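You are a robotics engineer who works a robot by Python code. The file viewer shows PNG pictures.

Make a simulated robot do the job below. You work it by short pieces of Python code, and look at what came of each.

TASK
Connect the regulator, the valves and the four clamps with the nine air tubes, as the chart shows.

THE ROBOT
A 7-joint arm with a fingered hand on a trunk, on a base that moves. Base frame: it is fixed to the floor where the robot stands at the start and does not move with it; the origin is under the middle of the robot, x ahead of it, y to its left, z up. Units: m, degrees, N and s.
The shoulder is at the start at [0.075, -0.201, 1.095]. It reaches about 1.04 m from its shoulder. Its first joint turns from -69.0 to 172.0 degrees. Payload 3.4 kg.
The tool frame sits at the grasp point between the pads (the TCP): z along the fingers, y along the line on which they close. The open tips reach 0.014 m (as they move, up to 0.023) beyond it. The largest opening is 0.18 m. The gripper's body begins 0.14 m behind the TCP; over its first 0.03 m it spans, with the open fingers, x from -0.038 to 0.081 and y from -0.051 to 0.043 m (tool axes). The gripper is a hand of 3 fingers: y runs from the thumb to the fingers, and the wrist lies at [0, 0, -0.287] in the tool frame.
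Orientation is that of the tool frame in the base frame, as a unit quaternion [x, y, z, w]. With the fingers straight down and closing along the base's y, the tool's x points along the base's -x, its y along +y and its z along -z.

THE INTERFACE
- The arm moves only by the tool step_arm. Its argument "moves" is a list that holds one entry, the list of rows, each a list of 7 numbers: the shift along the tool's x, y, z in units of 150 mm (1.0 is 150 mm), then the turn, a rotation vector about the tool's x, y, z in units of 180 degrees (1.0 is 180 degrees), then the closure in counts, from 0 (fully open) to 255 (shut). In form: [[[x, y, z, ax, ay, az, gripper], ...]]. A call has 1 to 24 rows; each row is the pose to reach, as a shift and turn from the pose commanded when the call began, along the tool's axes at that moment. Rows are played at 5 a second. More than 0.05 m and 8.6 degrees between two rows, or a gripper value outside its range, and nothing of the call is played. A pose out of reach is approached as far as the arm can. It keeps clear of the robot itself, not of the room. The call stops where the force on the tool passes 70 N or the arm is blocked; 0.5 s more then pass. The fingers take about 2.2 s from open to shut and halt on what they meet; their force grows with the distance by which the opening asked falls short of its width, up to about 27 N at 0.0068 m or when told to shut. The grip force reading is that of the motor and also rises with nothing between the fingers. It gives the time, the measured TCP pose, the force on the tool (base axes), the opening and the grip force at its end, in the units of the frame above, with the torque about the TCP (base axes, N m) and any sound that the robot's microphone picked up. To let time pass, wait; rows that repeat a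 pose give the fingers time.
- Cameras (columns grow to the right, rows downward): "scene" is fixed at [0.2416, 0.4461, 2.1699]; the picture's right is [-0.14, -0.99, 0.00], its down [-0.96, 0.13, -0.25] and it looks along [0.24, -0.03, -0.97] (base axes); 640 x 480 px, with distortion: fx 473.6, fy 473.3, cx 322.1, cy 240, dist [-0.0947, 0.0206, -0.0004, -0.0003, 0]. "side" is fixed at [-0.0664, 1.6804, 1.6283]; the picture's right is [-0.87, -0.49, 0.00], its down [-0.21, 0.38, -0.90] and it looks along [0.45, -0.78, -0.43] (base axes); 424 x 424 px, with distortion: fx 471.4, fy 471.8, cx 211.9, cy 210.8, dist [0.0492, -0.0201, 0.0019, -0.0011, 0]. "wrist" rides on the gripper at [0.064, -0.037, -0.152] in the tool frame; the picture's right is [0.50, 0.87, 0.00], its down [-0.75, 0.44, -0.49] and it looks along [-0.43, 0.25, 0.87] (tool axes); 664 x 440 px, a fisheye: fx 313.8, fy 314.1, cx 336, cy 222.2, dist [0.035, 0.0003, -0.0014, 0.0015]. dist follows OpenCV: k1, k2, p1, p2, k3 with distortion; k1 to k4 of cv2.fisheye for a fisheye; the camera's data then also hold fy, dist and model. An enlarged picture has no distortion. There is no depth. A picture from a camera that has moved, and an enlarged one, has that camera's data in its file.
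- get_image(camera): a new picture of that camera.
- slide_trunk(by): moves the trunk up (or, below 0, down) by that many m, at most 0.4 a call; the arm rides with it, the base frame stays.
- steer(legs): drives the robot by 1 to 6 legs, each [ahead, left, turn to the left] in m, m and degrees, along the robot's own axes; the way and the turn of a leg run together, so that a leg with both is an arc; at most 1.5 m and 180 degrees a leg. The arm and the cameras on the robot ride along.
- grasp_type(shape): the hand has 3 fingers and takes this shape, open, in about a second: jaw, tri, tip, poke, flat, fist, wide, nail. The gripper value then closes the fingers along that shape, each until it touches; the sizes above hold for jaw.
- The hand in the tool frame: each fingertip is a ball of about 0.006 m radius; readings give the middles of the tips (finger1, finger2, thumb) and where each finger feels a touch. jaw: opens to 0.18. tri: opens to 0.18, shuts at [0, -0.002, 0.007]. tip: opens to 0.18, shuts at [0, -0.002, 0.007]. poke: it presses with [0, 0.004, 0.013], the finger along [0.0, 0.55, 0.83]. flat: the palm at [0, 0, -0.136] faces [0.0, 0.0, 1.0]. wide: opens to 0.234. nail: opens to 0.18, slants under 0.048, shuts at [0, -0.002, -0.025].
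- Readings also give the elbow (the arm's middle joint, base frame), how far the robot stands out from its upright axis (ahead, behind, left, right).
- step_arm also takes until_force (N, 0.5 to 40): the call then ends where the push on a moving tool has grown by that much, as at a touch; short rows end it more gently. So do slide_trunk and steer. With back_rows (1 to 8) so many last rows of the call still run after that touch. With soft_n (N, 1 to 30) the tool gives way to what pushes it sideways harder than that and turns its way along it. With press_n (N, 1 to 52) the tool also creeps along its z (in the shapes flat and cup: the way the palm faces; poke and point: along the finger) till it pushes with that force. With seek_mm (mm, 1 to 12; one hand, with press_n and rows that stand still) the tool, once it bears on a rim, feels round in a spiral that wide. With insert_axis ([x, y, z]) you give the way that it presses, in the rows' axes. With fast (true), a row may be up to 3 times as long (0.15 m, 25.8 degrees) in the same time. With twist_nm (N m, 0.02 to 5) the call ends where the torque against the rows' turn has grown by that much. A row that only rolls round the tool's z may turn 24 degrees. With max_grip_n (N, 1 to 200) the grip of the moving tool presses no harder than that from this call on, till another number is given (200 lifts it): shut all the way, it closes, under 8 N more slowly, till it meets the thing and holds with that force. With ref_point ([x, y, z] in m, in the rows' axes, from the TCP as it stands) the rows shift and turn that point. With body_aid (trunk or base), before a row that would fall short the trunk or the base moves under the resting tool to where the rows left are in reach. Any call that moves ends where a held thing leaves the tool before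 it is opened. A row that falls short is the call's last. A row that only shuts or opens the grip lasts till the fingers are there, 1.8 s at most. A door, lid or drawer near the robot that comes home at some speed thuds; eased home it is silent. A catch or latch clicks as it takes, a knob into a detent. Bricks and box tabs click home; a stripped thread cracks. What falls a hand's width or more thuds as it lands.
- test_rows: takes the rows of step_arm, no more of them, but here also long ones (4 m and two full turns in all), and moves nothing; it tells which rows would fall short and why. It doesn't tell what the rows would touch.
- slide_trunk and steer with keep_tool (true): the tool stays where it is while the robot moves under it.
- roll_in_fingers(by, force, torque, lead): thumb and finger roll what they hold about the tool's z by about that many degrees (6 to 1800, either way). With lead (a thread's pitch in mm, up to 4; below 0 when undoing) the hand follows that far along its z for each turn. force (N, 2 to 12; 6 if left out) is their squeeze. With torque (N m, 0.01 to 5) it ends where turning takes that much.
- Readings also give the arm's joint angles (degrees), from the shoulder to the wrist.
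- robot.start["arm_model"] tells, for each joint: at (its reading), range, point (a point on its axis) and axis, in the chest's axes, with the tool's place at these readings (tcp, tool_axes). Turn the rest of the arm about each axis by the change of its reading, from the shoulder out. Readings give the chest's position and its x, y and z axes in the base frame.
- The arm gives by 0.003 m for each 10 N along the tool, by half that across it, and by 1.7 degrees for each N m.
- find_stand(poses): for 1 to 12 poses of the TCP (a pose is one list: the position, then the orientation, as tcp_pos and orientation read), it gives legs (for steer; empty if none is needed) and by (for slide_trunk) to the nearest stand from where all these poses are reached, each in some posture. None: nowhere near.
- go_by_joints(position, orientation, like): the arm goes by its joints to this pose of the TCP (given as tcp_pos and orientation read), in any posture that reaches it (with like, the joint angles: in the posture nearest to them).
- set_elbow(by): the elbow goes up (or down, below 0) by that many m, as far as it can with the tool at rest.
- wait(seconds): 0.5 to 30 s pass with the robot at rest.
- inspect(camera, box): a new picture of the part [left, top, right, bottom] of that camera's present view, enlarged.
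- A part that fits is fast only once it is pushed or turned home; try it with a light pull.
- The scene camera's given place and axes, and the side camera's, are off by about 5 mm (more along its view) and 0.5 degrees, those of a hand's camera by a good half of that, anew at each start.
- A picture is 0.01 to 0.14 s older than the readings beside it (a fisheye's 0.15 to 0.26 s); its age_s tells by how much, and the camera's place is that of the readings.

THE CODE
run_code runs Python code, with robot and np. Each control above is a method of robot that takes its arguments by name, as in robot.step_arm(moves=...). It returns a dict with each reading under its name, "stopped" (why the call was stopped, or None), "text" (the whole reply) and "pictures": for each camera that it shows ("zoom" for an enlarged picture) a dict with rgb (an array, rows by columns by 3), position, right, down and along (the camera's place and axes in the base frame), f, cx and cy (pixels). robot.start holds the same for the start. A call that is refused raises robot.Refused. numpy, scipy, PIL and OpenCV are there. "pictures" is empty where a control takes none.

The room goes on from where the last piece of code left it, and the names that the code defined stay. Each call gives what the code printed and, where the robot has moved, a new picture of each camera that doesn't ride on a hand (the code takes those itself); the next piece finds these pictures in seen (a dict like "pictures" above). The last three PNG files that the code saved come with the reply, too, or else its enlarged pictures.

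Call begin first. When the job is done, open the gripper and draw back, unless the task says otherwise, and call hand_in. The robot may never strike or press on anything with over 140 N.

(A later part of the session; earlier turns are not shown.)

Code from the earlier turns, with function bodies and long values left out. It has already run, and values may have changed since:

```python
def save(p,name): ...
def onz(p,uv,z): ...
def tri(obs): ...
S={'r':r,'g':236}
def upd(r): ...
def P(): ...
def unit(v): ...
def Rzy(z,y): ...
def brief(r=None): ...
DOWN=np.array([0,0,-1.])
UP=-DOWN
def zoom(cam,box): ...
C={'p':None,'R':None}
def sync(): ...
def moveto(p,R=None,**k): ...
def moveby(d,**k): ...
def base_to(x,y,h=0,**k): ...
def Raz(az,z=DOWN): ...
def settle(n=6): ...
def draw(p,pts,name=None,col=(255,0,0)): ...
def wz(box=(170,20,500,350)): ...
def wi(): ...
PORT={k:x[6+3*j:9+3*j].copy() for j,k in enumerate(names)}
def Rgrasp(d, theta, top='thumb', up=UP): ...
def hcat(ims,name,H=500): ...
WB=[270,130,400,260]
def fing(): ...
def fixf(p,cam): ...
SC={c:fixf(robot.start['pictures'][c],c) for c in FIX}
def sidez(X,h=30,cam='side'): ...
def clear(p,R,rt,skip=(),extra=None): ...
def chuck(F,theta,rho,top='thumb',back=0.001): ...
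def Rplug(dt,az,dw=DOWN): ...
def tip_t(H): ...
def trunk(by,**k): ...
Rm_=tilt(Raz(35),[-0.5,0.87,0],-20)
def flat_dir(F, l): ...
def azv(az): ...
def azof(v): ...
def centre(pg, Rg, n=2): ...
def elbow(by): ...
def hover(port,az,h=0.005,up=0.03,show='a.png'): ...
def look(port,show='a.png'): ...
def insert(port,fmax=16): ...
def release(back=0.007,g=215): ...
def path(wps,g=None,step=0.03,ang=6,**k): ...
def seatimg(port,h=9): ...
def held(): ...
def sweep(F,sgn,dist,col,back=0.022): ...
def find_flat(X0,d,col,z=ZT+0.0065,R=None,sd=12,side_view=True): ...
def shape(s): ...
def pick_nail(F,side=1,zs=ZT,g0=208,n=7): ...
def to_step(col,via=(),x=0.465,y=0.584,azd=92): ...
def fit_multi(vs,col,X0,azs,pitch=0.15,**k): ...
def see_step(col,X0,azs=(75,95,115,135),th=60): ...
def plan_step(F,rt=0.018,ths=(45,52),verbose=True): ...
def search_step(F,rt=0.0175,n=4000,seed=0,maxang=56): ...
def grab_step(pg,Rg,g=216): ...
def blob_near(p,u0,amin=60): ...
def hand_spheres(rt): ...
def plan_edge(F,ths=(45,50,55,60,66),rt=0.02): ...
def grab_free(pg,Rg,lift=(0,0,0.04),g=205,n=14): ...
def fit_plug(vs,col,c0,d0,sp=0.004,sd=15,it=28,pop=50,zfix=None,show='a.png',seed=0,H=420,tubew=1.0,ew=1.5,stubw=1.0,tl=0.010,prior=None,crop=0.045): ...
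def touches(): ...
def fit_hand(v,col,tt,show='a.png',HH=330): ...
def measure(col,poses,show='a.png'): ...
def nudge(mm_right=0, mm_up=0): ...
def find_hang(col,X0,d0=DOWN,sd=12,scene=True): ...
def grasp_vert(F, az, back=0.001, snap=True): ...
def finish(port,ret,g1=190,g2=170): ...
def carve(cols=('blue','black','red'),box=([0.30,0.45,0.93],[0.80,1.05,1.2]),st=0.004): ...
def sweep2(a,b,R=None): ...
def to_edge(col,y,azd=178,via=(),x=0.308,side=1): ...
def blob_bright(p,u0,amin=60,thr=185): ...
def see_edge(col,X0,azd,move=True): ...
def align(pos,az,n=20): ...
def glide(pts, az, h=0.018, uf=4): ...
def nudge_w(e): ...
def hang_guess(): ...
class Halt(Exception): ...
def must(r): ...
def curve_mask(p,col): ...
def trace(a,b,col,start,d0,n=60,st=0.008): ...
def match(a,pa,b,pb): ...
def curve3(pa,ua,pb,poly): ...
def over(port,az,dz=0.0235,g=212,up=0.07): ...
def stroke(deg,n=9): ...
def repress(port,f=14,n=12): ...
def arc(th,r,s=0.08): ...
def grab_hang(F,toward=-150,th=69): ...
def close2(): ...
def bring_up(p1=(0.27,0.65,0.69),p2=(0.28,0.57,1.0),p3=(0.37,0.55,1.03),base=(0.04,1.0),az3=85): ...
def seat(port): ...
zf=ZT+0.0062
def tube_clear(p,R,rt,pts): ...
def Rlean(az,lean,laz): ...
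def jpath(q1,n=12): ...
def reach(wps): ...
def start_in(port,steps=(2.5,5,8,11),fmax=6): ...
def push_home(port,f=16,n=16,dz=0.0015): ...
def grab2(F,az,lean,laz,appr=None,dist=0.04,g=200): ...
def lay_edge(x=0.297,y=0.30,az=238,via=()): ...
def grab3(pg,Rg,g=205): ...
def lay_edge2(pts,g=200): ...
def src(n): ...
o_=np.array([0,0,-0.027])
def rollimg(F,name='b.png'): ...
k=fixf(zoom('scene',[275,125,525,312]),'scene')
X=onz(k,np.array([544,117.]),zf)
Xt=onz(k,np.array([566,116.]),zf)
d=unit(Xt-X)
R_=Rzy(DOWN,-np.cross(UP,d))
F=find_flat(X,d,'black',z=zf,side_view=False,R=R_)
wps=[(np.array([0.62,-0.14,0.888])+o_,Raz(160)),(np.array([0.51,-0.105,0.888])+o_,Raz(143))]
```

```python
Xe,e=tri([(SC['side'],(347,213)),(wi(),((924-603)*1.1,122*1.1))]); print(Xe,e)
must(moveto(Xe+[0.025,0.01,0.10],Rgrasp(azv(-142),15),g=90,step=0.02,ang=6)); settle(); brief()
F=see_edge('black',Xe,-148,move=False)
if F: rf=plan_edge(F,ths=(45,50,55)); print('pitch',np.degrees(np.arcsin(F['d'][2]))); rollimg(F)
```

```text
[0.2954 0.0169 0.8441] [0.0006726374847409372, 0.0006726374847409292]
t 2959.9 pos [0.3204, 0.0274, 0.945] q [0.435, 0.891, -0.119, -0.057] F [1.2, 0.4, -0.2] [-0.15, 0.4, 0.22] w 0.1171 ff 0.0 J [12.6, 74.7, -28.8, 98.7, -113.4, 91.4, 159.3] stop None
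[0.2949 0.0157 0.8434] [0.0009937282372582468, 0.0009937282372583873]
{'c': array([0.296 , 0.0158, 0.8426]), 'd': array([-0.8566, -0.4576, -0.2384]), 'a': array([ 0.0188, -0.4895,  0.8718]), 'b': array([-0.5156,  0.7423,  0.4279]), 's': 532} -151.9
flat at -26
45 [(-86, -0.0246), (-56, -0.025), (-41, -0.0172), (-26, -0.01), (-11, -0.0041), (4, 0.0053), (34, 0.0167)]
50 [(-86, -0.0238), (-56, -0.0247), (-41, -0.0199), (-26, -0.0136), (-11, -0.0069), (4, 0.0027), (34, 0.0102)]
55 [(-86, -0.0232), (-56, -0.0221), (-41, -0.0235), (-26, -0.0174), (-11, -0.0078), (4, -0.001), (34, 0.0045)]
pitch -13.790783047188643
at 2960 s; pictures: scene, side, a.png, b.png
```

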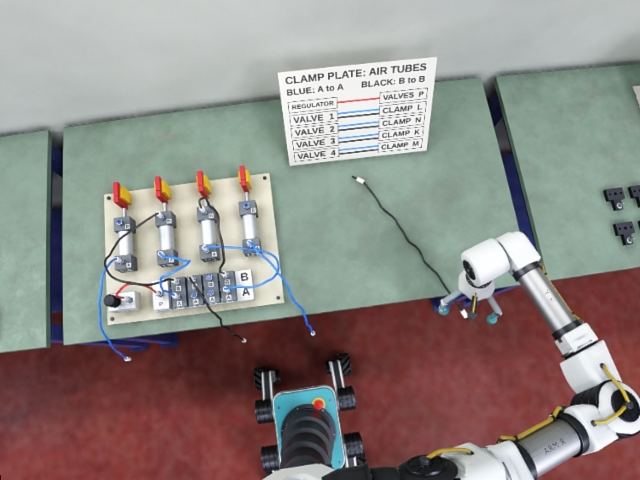

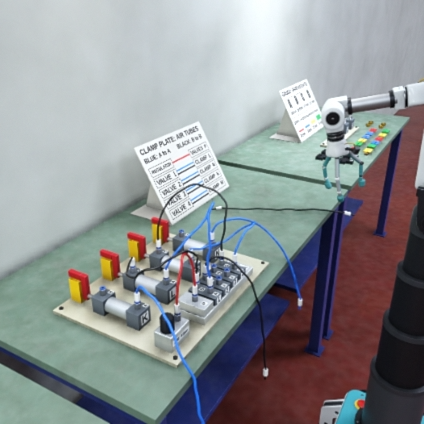

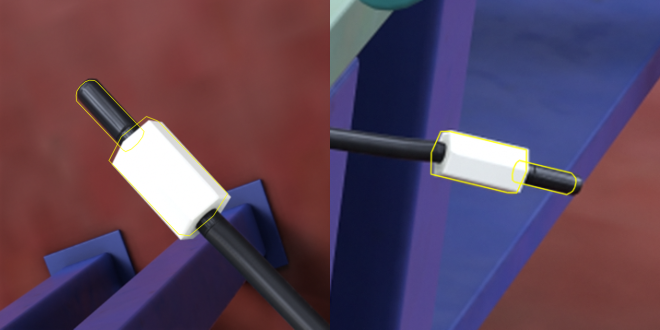

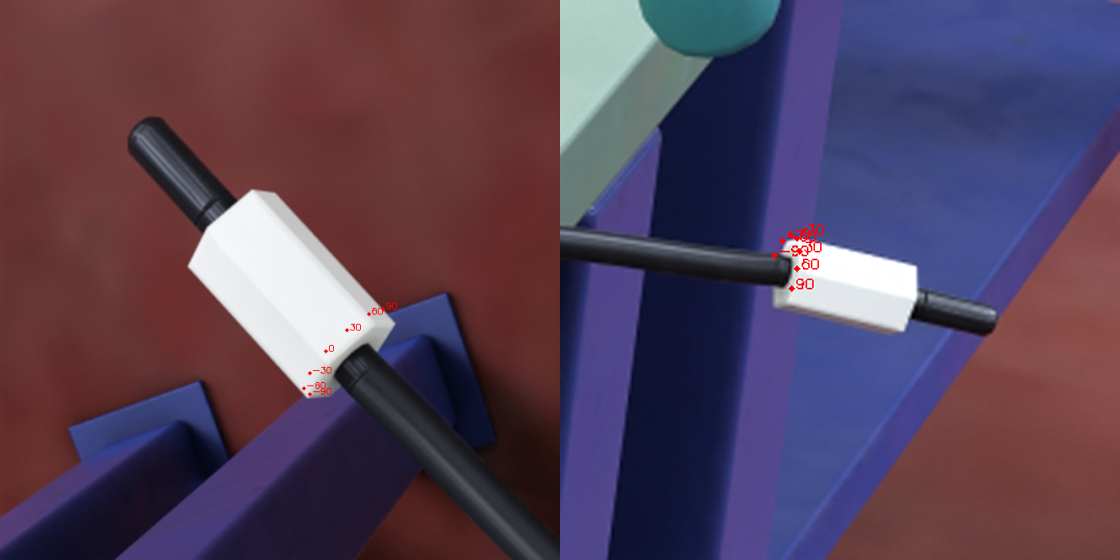

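```python
must(moveto([0.325,0.035,1.0],Raz(70),g=200,step=0.02,ang=6)); print(S['r']['elbow'])
elbow(0.10)
base_to(-0.04,0.70,keep_tool=True); settle(10); sync(); brief(); print(S['r']['elbow'])
pg,Rg=chuck(F,46,6); print(pg,Rg[:,2],azof(Rg[:,1]),clear(pg,Rg,0.02))
grab3(pg,Rg,g=208); fing()
```

```text
[0.0294, -0.0693, 1.4667]
t 2969.1 pos [0.3259, 0.0373, 1.001] q [0.174, 0.985, -0.002, 0.001] F [0.0, -0.5, 0.2] [-0.28, -0.35, -0.08] w 0.0381 ff 0.0 J [-20.5, 105.8, -24.7, 77.5, -59.8, 51.1, 86.6] stop None
[0.045, 0.1248, 1.5016]
[0.2999 0.0185 0.8488] [-0.4367 -0.3156 -0.8424] 23.0 (0.0058, 'table', 18)
off [ 0.2989  0.0085 -0.5763]
t 2981.1 pos [0.3002, 0.0185, 0.8482] q [0.515, 0.81, -0.261, -0.105] F [0.0, -0.1, -0.2] [0.05, -0.03, 0.29] w 0.0284 ff 0.1 J [30.8, 60.3, -42.9, 51.9, -131.3, 89.8, 143.5] stop None
w 0.0284 ff 0.1 F [0.05, -0.03, 0.29] tips [[18.5, 11.2, 6.6], [-17.8, 11.2, 7.0], [0.2, -20.4, 8.6]] []
at 2981 s; pictures: scene, side, b.png
```

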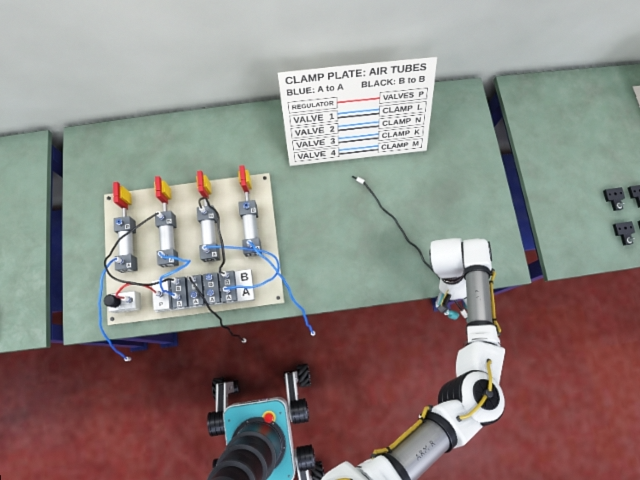

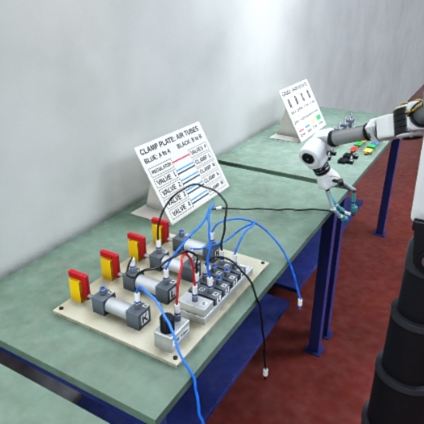

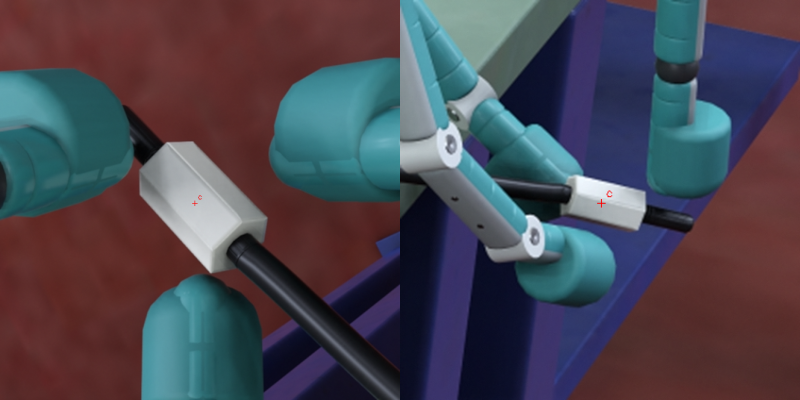

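```python
ok=close2(); print(ok)
if ok:
    R0=C['R'].copy(); p0=C['p'].copy()
    wps=[(p0+[0,0,0.04],R0),(np.array([0.34,0.05,1.02]),Raz(35))]
    reach(wps); must(path(wps[:1],step=0.008,until_force=3)); must(path(wps[1:],step=0.014,ang=4)); settle(); fing(); brief()
    hcat([wi(),wz(WB),fixf(zoom('side',[150,80,424,354]),'side')],'b.png',420)
```

```text
w 0.0101 ff 7.2 F [0.06, -0.18, -0.11] tips [[9.2, 5.2, 6.9], [-9.9, 5.9, 7.4], [0.0, -8.4, 6.9]] ['touch: [[0.0067, 0.0038, 0.006], [-0.006, 0.0044, 0.0063], [-0.0001, -0.0066, 0.008]]']
w 0.0111 ff 12.9 F [0.11, -0.02, 0.05] tips [[9.3, 6.3, 7.3], [-9.9, 5.9, 7.4], [0.0, -8.4, 6.1]] ['touch: [[0.006, 0.0036, 0.0062], [-0.0065, 0.0036, 0.0064], [-0.0003, -0.0041, 0.008]]']
True
w 0.0099 ff 12.4 F [0.17, 0.12, -0.28] tips [[9.5, 5.3, 7.0], [-8.6, 7.5, 6.9], [0.4, -7.6, 6.1]] ['touch: [[0.0056, 0.0052, 0.006], [-0.0064, 0.0049, 0.0056], [-0.0001, -0.0037, 0.0071]]']
t 2990.1 pos [0.3399, 0.049, 1.0209] q [0.464, 0.886, 0.002, 0.0] F [0.0, 0.7, 0.4] [0.17, 0.12, -0.28] w 0.0099 ff 12.4 J [12.6, 93.4, -35.5, 76.6, -81.1, 68.5, 129.2] stop None
    ['touch: [[0.0056, 0.0052, 0.006], [-0.0064, 0.0049, 0.0056], [-0.0001, -0.0037, 0.0071]]']
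at 2990 s; pictures: scene, side, a.png, b.png
```

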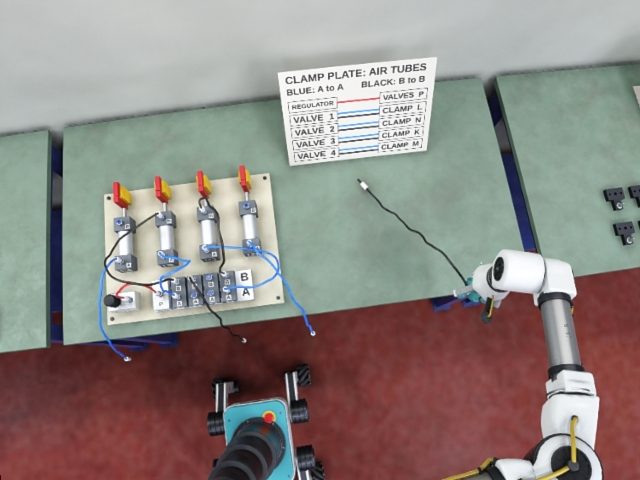

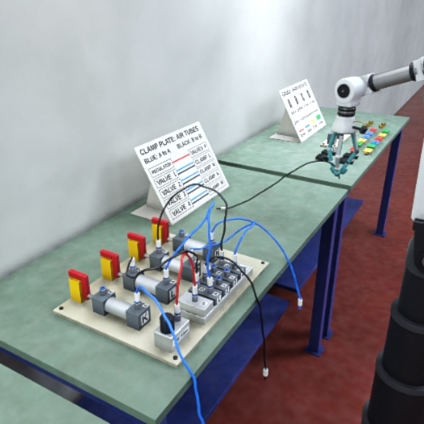

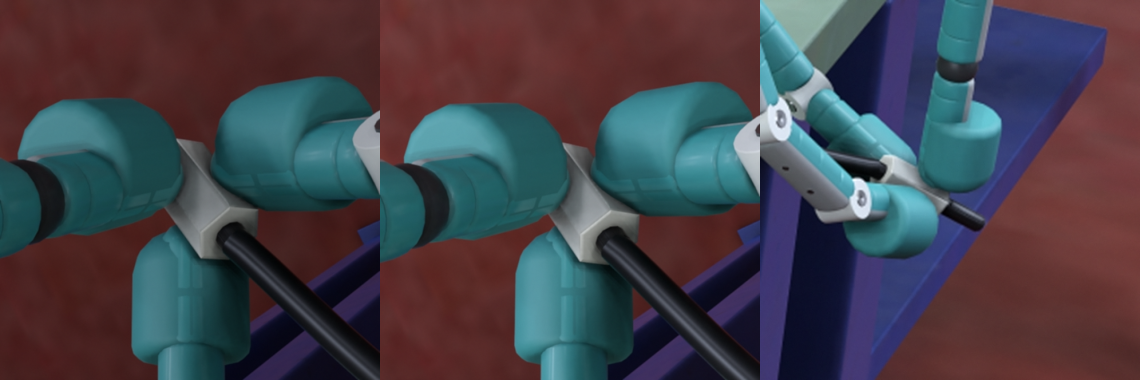

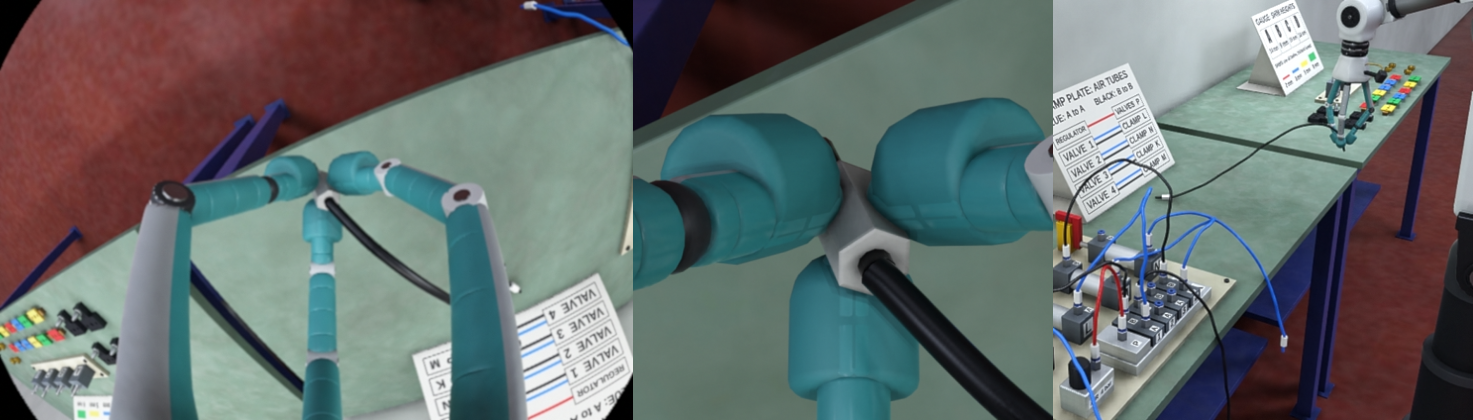

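```python
wps=[(np.array([0.38,0.10,1.18]),Raz(55)),(np.array([0.38,0.13,1.30]),Raz(90)),(np.array([0.37,0.16,1.30]),Raz(130)),(np.array([0.355,0.22,1.28]),Raz(175))]
reach(wps); must(path(wps,step=0.016,ang=4)); settle(); fing(); brief()
base_to(-0.03,1.05); settle(10); sync(); fing(); brief(); print(S['r']['elbow'])
wps=[(np.array([0.345,0.63,1.2]),Raz(170)),(np.array([0.345,0.65,1.06]),Raz(150))]
reach(wps); must(path(wps,step=0.016,ang=4)); settle()
H=measure('black',[(np.array([0.345,0.65,1.05]),140),(np.array([0.345,0.65,1.05]),215)]); brief()
```

```text
w 0.0113 ff 12.9 F [0.24, -0.15, 0.11] tips [[9.1, 4.0, 6.7], [-10.0, 4.2, 5.9], [0.4, -8.8, 6.2]] ['touch: [[0.0054, 0.0028, 0.0061], [-0.0056, 0.0039, 0.0059], [-0.0004, -0.0054, 0.0069]]']
t 3004.9 pos [0.3549, 0.2188, 1.2816] q [-0.674, 0.739, 0.001, 0.0] F [-0.2, -0.8, -0.6] [0.24, -0.15, 0.11] w 0.0113 ff 12.9 J [71.0, 86.1, -49.7, 99.1, -88.1, 111.4, 18.6] stop None
    ['touch: [[0.0054, 0.0028, 0.0061], [-0.0056, 0.0039, 0.0059], [-0.0004, -0.0054, 0.0069]]']
w 0.0104 ff 13.0 F [0.03, 0.21, -0.28] tips [[9.0, 5.6, 6.7], [-8.4, 5.2, 6.0], [-0.3, -8.5, 5.4]] ['touch: [[0.0047, 0.0027, 0.006], [-0.0053, 0.0047, 0.0055], [-0.0005, -0.0047, 0.0071]]']
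t 3012.8 pos [0.3639, 0.568, 1.2794] q [-0.676, 0.737, 0.002, 0.001] F [-0.4, -0.7, -0.5] [0.03, 0.21, -0.28] w 0.0104 ff 13.0 J [70.9, 86.4, -49.8, 99.0, -88.0, 111.1, 18.1] stop None
    ['touch: [[0.0047, 0.0027, 0.006], [-0.0053, 0.0047, 0.0055], [-0.0005, -0.0047, 0.0071]]']
[0.0512, 0.4663, 1.4451]
c [-0.3893  0.4101  7.0704] d [-0.0019 -0.194   0.981 ] tilt 11 tip [-0.4402 -4.8272 33.5575] contacts [-0.4    -0.1333  6.5   ]
w 0.0101 ff 13.3 F [0.06, -0.2, -0.26] tips [[9.5, 5.1, 7.0], [-8.4, 5.2, 6.0], [-0.2, -9.3, 6.0]] ['touch: [[0.0061, 0.0032, 0.0063], [-0.0062, 0.0028, 0.0061], [-0.0007, -0.0054, 0.0069]]']
t 3022.7 pos [0.3451, 0.65, 1.053] q [0.886, -0.463, 0.0, 0.0] F [0.3, 0.4, -0.2] [0.06, -0.2, -0.26] w 0.0101 ff 13.3 J [48.9, 85.7, -61.5, 112.2, -97.8, 79.5, -7.9] stop None
    ['touch: [[0.0061, 0.0032, 0.0063], [-0.0062, 0.0028, 0.0061], [-0.0007, -0.0054, 0.0069]]']
at 3023 s; pictures: scene, side, a.png
```

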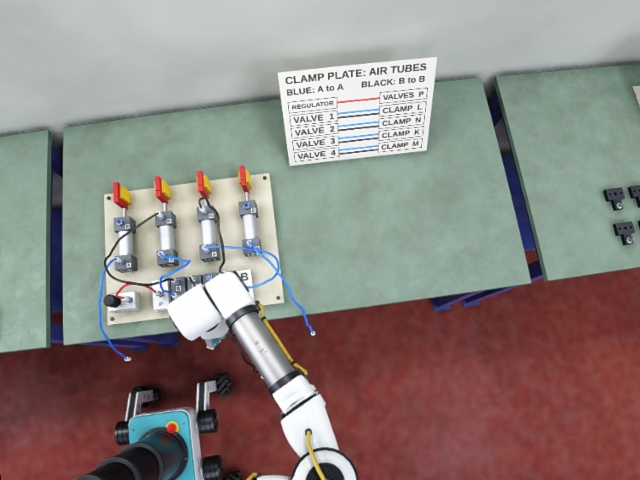

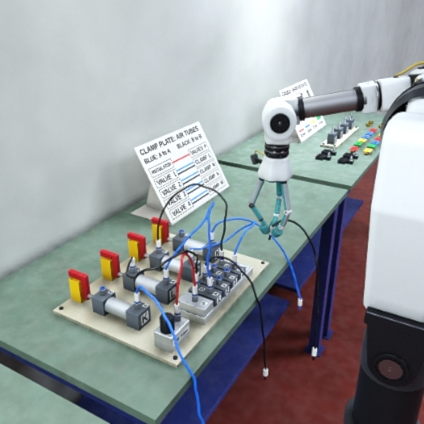

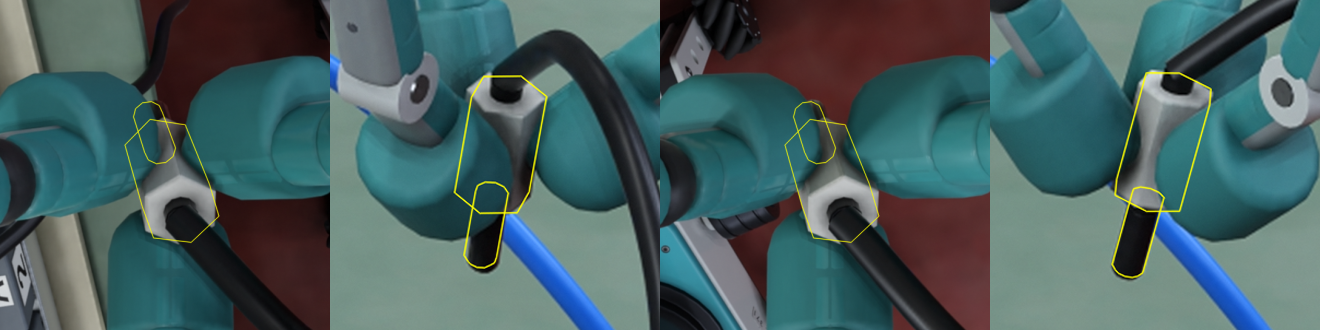

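```python
Ri=Rplug(H['d'],230); pA=PORT['3B']-Ri@tip_t(H)
reach([(np.array([0.42,0.69,0.99]),Rplug(H['d'],220)),(pA+[0,0,0.02],Ri),(pA-[0,0,0.02],Ri)])
must(glide([[0.37,0.67,0.975],[0.42,0.694,0.957]],220,uf=2.5)); settle(); fing(); brief()
hcat([draw(wi(),{k_:PORT[k_] for k_ in ('2B','3B')}),draw(sidez(PORT['3B']+[0,0,0.10],70),{'3B':PORT['3B']})],'b.png',600)
```

```text
w 0.0108 ff 13.1 F [0.27, -0.2, 0.2] tips [[8.9, 5.0, 6.3], [-8.4, 5.2, 6.0], [-0.2, -9.3, 6.0]] ['touch: [[0.0044, 0.0024, 0.0057], [-0.0058, 0.0042, 0.0055], [0.0, -0.0049, 0.0068]]']
t 3031.8 pos [0.4215, 0.6957, 0.9942] q [0.902, -0.422, -0.039, 0.089] F [-0.1, -0.4, 0.3] [0.27, -0.2, 0.2] w 0.0108 ff 13.1 J [57.4, 61.4, -69.1, 93.6, -108.0, 93.9, -8.8] stop None
    ['touch: [[0.0044, 0.0024, 0.0057], [-0.0058, 0.0042, 0.0055], [0.0, -0.0049, 0.0068]]']
at 3032 s; pictures: scene, side, b.png
```

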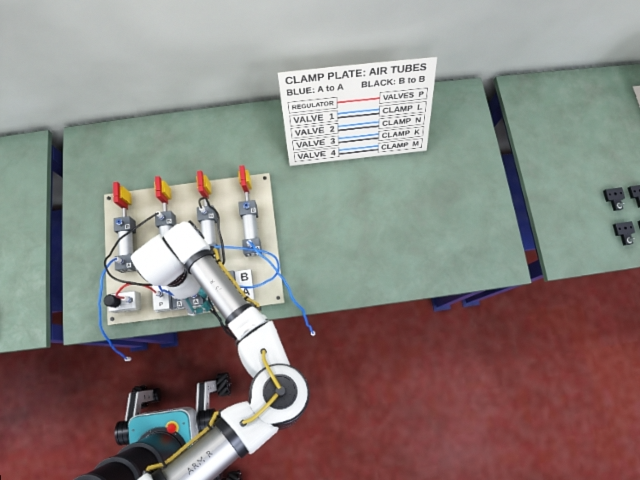

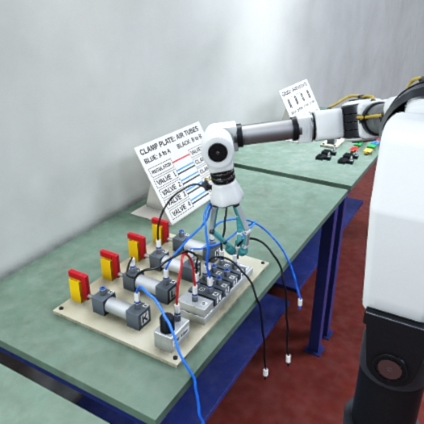

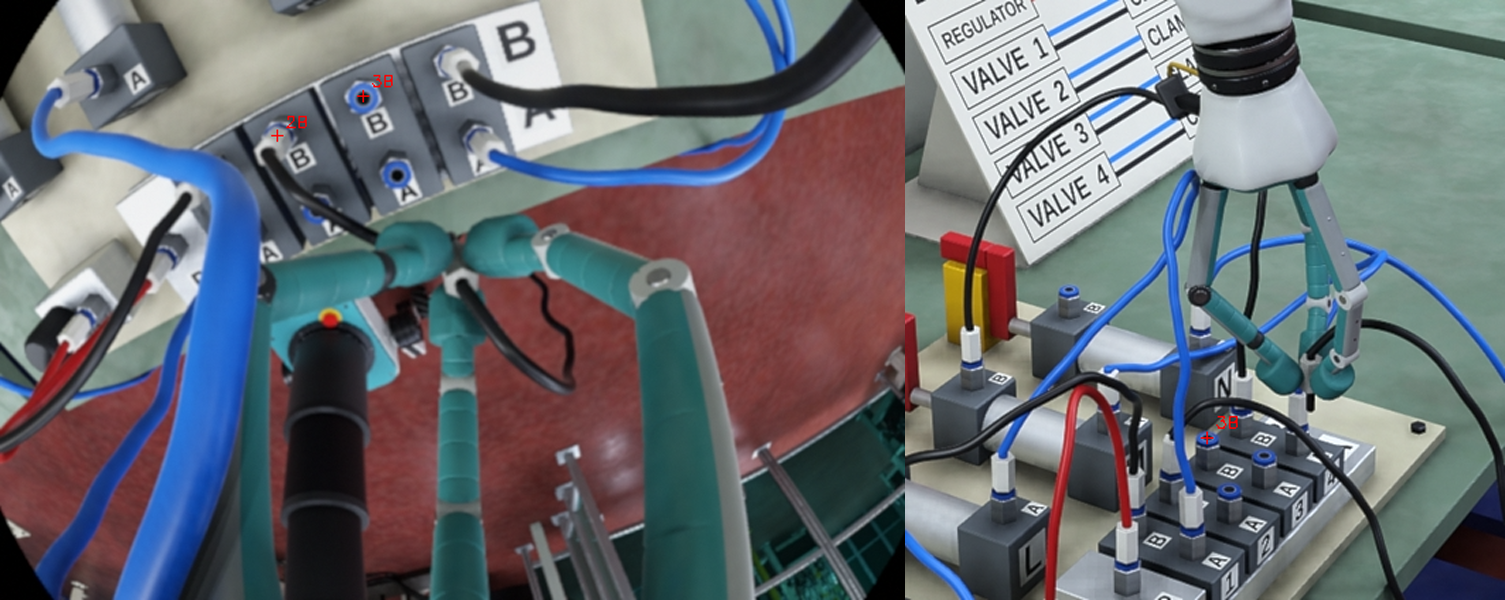

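```python
must(glide([[0.46,0.697,0.956]],218,uf=2.5))
must(glide([[0.485,0.70,0.952]],222,uf=2.5))
must(glide([[*PORT['3B'][:2],0.945]],232,uf=2.5)); settle(); fing()
a,b=hover('3B',232,up=0); print((P()-C['p'])*1000)
hcat([draw(wi(),{k_:PORT[k_] for k_ in ('2B','3B')}),draw(sidez(PORT['3B']+[0,0,0.10],70),{'3B':PORT['3B']})],'b.png',600)
```

```text
w 0.0122 ff 13.1 F [-0.18, 0.15, -0.03] tips [[7.7, 4.9, 5.9], [-8.4, 5.2, 6.0], [0.2, -8.2, 4.6]] ['touch: [[0.0054, 0.0031, 0.0063], [-0.0056, 0.0041, 0.0065], [-0.0002, -0.005, 0.0058]]']
clear (0.0168, 'f3A', 15)
seen 0 offset [-0.2477 -0.4171  4.532 ] [-0.2477 -0.4171  4.532 ]
w 0.0123 ff 13.6 F [-0.47, 0.25, -0.16] tips [[7.7, 4.9, 5.9], [-8.4, 5.2, 6.0], [0.2, -8.2, 4.6]] ['touch: [[0.0045, 0.0023, 0.0062], [-0.006, 0.0042, 0.0064], [0.0007, -0.0049, 0.0063]]']
[ 0.0523  0.4829 -1.168 ]
at 3042 s; pictures: scene, side, a.png, b.png
```

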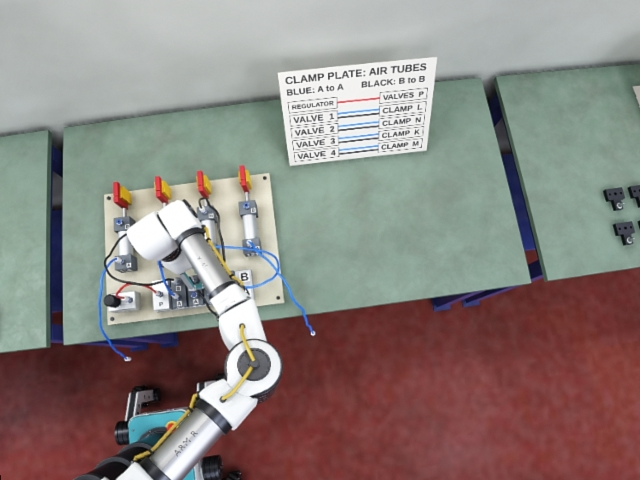

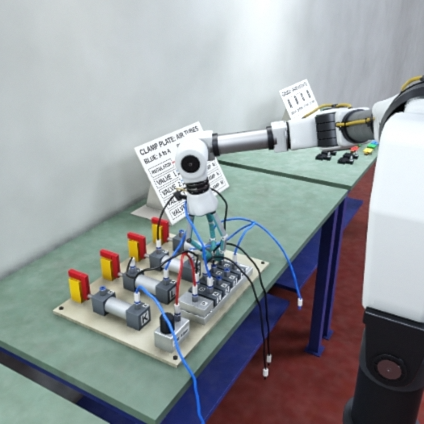

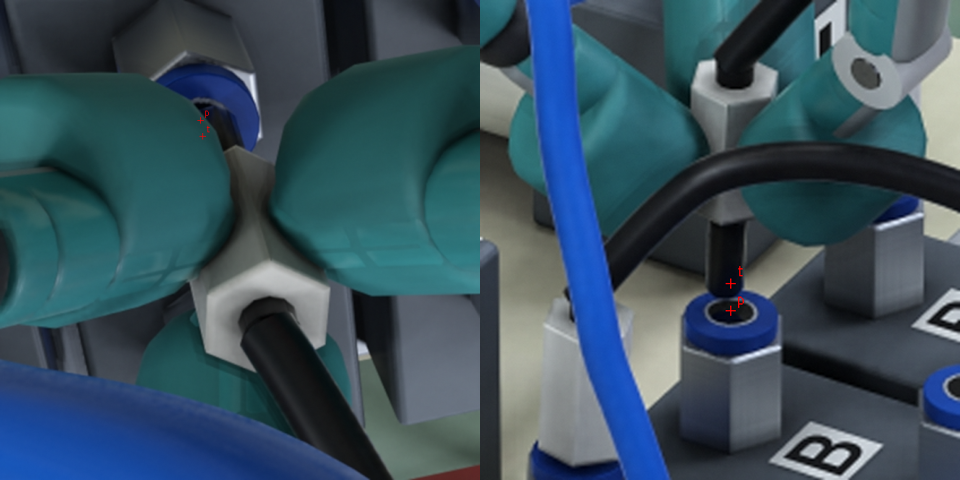

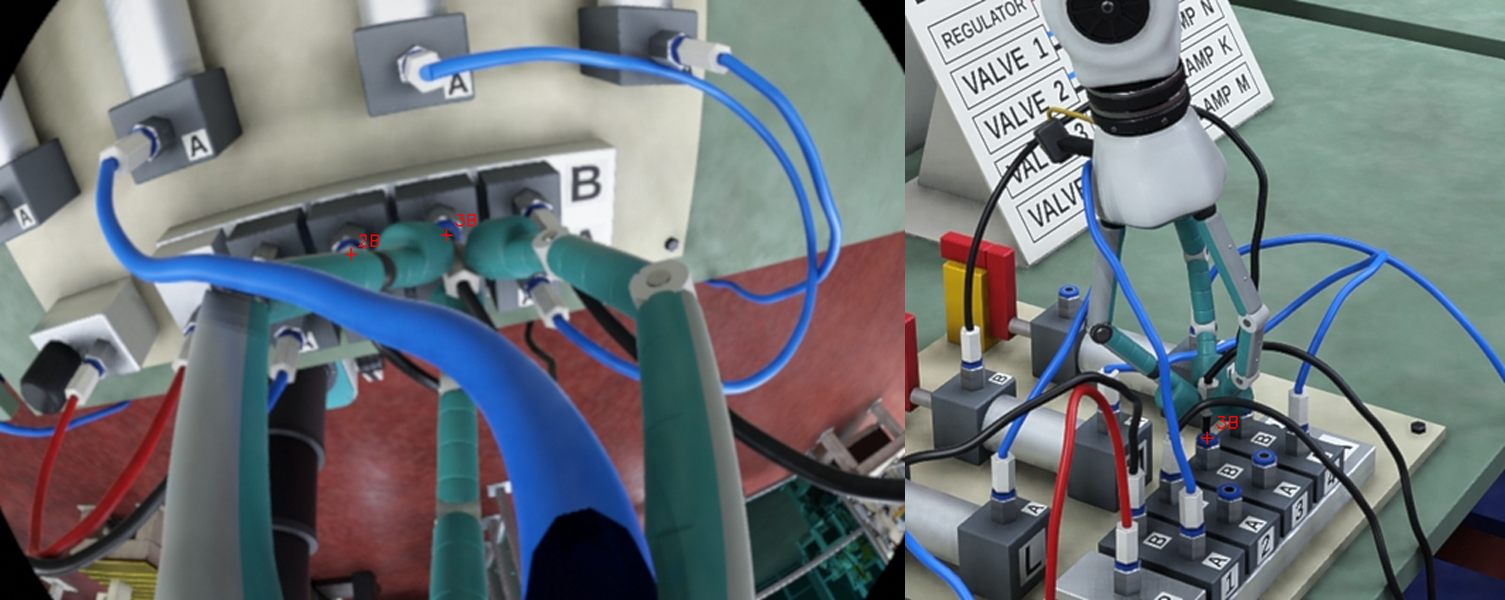

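```python
nudge_w([1.9,-1.0,0]); print((P()-C['p'])*1000); fing(); a,b=look('3B')
```

```text
[ 1.1523 -0.0171 -0.368 ]
w 0.0123 ff 12.9 F [-0.22, 0.02, -0.13] tips [[7.7, 4.9, 5.9], [-8.4, 5.2, 6.0], [0.2, -8.2, 4.6]] ['touch: [[0.0051, 0.0036, 0.0053], [-0.0065, 0.004, 0.0061], [0.0004, -0.005, 0.0052]]']
at 3044 s; pictures: scene, side, a.png
```

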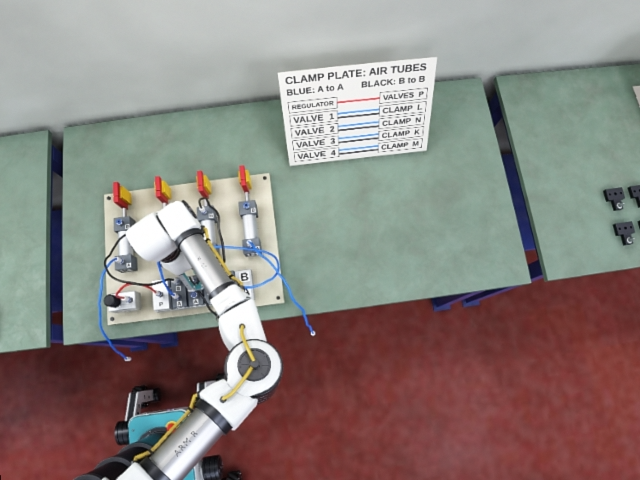

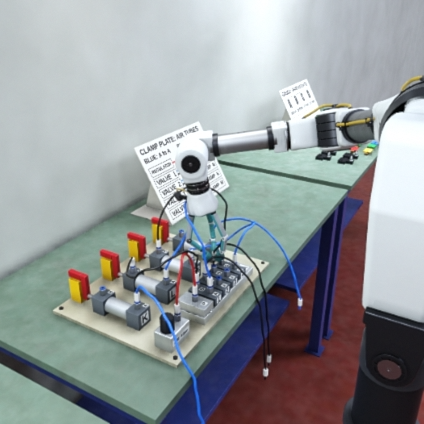

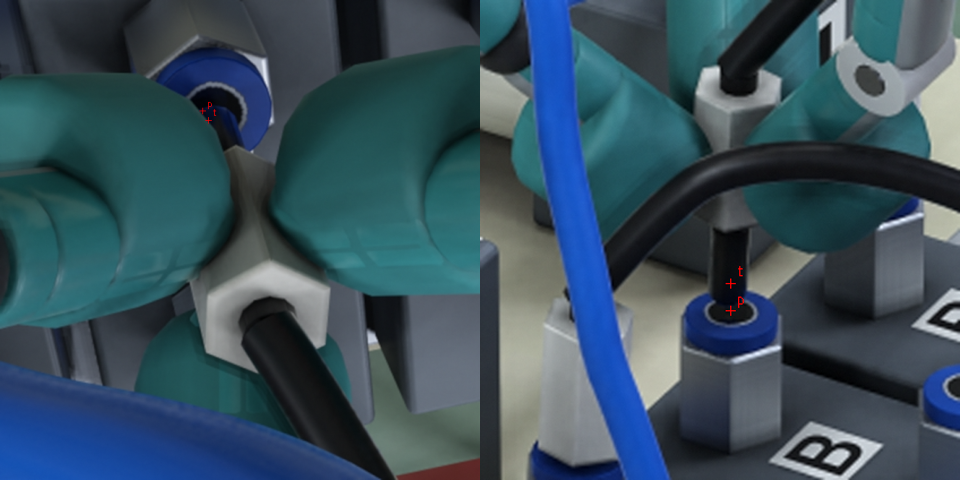

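```python
print(seat('3B'))
```

```text
(2.5, np.float64(2.8), [-0.8, -0.2, 1.8], 0.0124)
(5, np.float64(4.8), [0.1, -0.4, 4.8], 0.0124)
(10, np.float64(7.1), [0.0, -1.4, 8.0], 0.0128)
(15, np.float64(11.0), [-0.3, -1.6, 12.0], 0.0132)
(19, np.float64(15.1), [-0.3, -1.2, 10.4], 0.0133)
(21, np.float64(15.0), [-0.4, -1.3, 13.5], 0.0133)
(22.5, np.float64(15.5), [-0.5, -1.4, 15.8], 0.0133)
(24, np.float64(16.8), [-0.5, -1.4, 17.4], 0.0142)
released at [1.26, -1.73, 6.34]
w 0.0261 ff 0.0 F [-0.3, -0.75, 1.04] tips [[16.8, 9.2, 8.6], [-17.4, 9.9, 7.7], [0.6, -19.6, 7.1]] []
True
at 3066 s; pictures: scene, side, a.png
```

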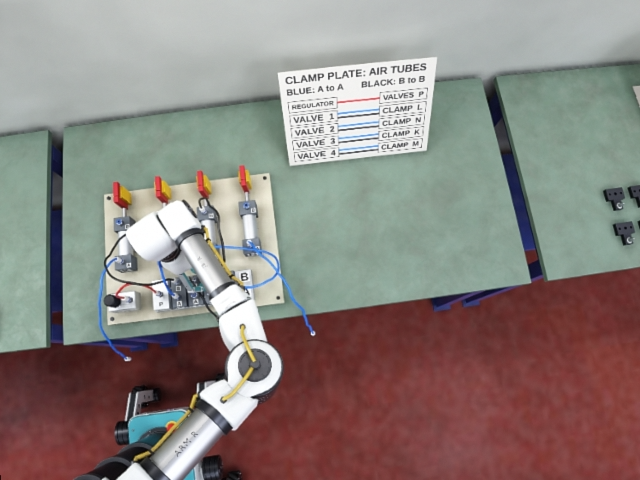

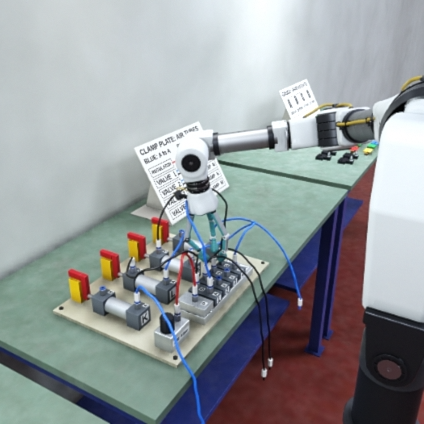

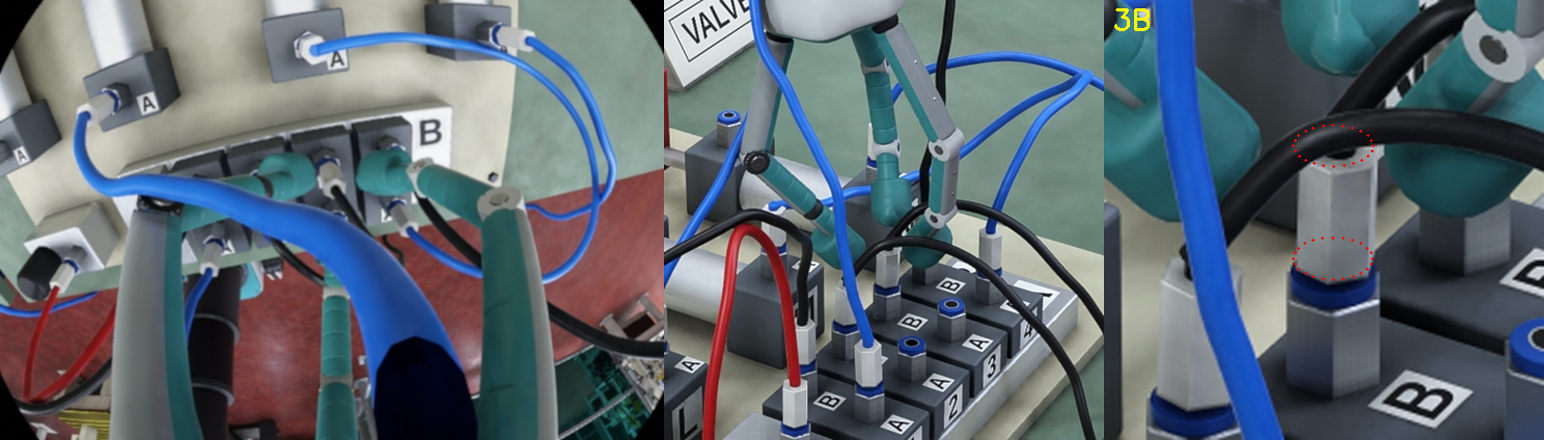

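```python
print(P())
must(moveby([-0.004,-0.003,0.016],step=0.004,until_force=2.5)); upd(robot.wait(seconds=0.6)); fing()
must(moveby([-0.016,-0.004,0.008],step=0.004,until_force=2.5)); upd(robot.wait(seconds=0.6)); fing()
must(moveby([-0.03,0.0,0.008],step=0.005,until_force=2.5)); upd(robot.wait(seconds=0.6)); fing(); s0=sidez(PORT['3B']+[0,0,0.10],70)
must(moveby([-0.08,0.0,0.02],step=0.008,until_force=2.5)); settle(); fing()
hcat([s0,wi(),sidez(PORT['2B']+[0,0,0.08],80)],'b.png',460)
hcat([seatimg(p_) for p_ in ('3B','2B','4B','LA')],'a.png',360)
```

```text
[0.4906 0.7086 0.9653]
w 0.0261 ff 0.1 F [-0.14, -0.29, -0.1] tips [[16.8, 9.2, 8.6], [-17.4, 9.9, 7.7], [0.6, -19.6, 7.1]] []
w 0.0261 ff 0.1 F [0.1, -0.1, -0.86] tips [[16.8, 9.2, 8.6], [-17.4, 9.9, 7.7], [0.6, -19.6, 7.1]] []
w 0.0261 ff 0.0 F [-0.36, -0.08, -0.02] tips [[16.8, 9.2, 8.6], [-17.4, 9.9, 7.7], [0.6, -19.6, 7.1]] []
w 0.0261 ff 0.1 F [-0.07, 0.2, -0.15] tips [[16.8, 9.2, 8.6], [-17.4, 9.9, 7.7], [0.6, -19.6, 7.1]] []
at 3077 s; pictures: scene, side, b.png, a.png
```

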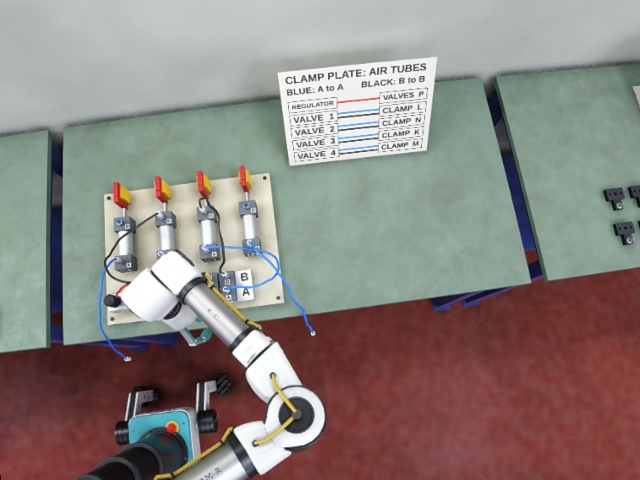

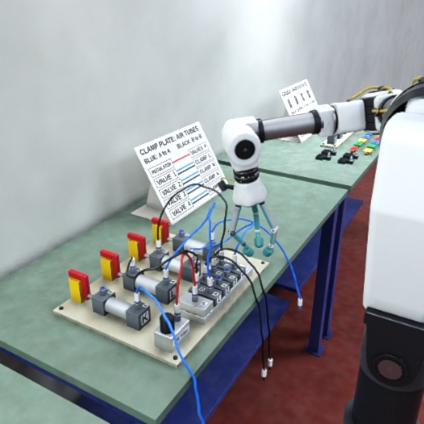

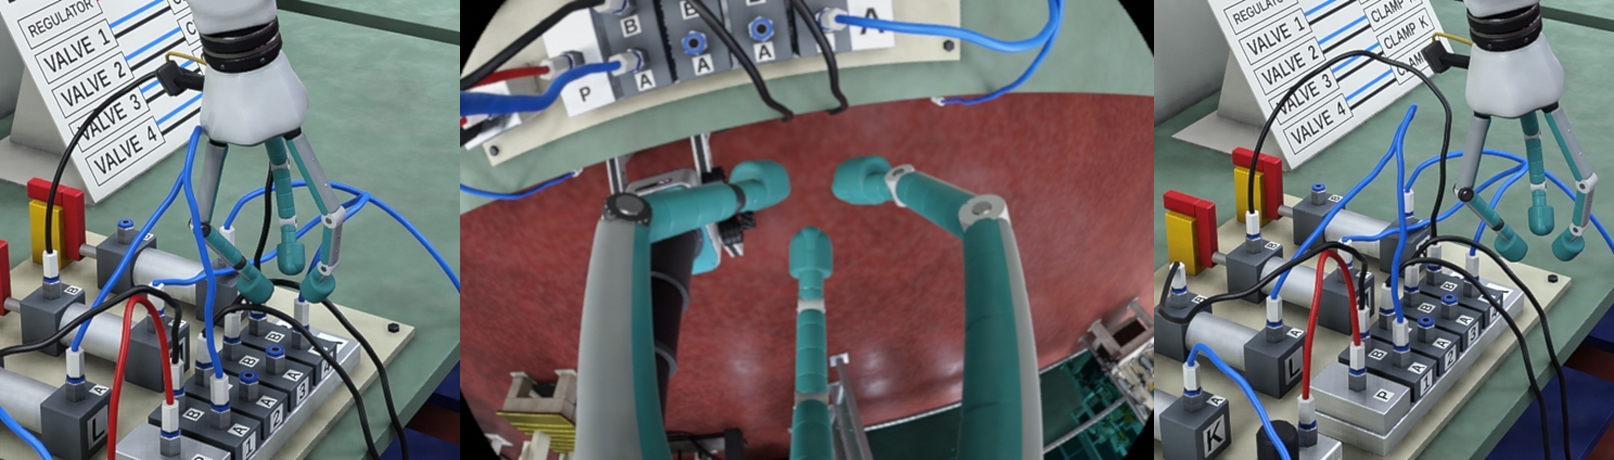

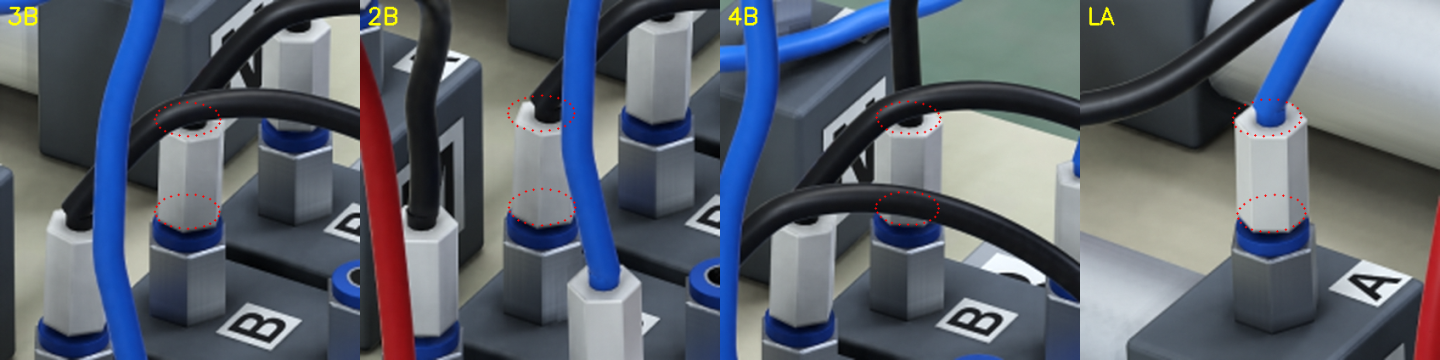

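```python
hits=[n for n in range(150,249) if ('grab2(' in src(n) or 'bring_up(' in src(n) or 'find_hang(' in src(n))]
print(hits); print(Rm_, azof(Rm_[:,1]))
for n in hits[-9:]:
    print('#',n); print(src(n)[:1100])
```

```text
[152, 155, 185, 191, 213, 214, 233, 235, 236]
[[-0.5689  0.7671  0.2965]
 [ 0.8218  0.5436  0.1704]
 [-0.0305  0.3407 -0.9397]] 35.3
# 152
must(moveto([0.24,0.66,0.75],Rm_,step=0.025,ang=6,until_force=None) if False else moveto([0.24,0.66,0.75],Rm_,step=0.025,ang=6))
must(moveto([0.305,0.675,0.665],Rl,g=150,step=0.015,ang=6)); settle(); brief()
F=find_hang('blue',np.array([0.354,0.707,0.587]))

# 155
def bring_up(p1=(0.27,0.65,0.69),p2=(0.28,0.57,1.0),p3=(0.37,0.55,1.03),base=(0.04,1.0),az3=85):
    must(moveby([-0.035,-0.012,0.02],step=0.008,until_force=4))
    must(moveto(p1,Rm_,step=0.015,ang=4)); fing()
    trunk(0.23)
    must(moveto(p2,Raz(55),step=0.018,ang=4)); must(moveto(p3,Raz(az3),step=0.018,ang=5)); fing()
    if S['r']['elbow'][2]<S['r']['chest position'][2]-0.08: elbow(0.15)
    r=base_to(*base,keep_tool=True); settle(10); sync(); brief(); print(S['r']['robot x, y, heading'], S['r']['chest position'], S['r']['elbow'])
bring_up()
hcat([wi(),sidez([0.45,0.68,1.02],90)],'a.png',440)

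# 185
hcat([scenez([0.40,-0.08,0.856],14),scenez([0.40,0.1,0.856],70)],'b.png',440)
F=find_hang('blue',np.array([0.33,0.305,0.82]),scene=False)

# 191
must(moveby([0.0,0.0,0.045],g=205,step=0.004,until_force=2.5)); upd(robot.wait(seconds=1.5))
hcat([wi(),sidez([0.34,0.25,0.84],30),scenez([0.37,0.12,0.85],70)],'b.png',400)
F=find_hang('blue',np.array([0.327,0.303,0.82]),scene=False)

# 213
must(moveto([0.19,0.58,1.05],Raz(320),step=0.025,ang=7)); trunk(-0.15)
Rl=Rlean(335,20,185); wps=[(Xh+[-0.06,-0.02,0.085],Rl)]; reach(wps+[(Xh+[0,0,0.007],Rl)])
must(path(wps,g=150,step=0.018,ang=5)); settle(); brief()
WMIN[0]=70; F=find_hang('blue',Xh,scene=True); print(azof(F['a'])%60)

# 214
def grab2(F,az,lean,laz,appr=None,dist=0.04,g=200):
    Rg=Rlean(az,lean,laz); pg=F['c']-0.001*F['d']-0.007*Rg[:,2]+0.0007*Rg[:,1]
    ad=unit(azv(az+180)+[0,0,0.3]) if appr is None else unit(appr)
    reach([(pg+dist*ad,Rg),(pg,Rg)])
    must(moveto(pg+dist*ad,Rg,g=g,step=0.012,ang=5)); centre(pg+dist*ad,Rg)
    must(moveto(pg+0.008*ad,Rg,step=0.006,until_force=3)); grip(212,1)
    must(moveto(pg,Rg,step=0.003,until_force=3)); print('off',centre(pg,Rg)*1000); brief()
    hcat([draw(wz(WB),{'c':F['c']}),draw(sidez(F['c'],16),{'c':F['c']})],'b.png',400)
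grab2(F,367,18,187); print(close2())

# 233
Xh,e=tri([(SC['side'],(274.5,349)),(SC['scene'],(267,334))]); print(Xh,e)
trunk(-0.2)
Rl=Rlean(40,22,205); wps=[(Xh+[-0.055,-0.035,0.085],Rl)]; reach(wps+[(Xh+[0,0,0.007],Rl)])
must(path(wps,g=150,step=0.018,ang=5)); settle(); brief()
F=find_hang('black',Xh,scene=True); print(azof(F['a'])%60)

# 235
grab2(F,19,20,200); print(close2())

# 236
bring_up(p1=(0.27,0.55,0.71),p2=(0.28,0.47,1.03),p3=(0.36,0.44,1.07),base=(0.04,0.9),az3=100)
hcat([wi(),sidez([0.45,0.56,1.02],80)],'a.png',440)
at 3077 s; pictures: none, as the robot has not moved
```

```python
wps=[(np.array([0.32,0.62,1.12]),Raz(170)),(np.array([0.30,0.50,1.15]),Raz(110)),(np.array([0.28,0.48,1.12]),Raz(60))]
reach(wps); must(path(wps,g=200,step=0.025,ang=7))
base_to(-0.22,1.02); settle(10); sync(); brief(); print(S['r']['chest position'],S['r']['elbow'])
s=fixf(zoom('side',[190,230,340,390]),'side'); k=fixf(zoom('scene',[170,250,330,370]),'scene')
hcat([s,k],'a.png',560); print(s['rgb'].shape,k['rgb'].shape)
```

```text
t 3086.2 pos [0.0869, 0.4487, 1.1181] q [0.258, 0.966, 0.0, 0.001] F [-0.5, -0.3, 0.6] [0.06, -0.05, -0.17] w 0.0382 ff 0.2 J [52.3, 107.4, -67.0, 102.6, -82.8, 74.7, 117.1] stop None
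[-0.2246, 1.0105, 1.4357] [-0.2597, 0.4419, 1.4995]
(424, 424, 3) (480, 640, 3)
at 3086 s; pictures: scene, side, a.png
```

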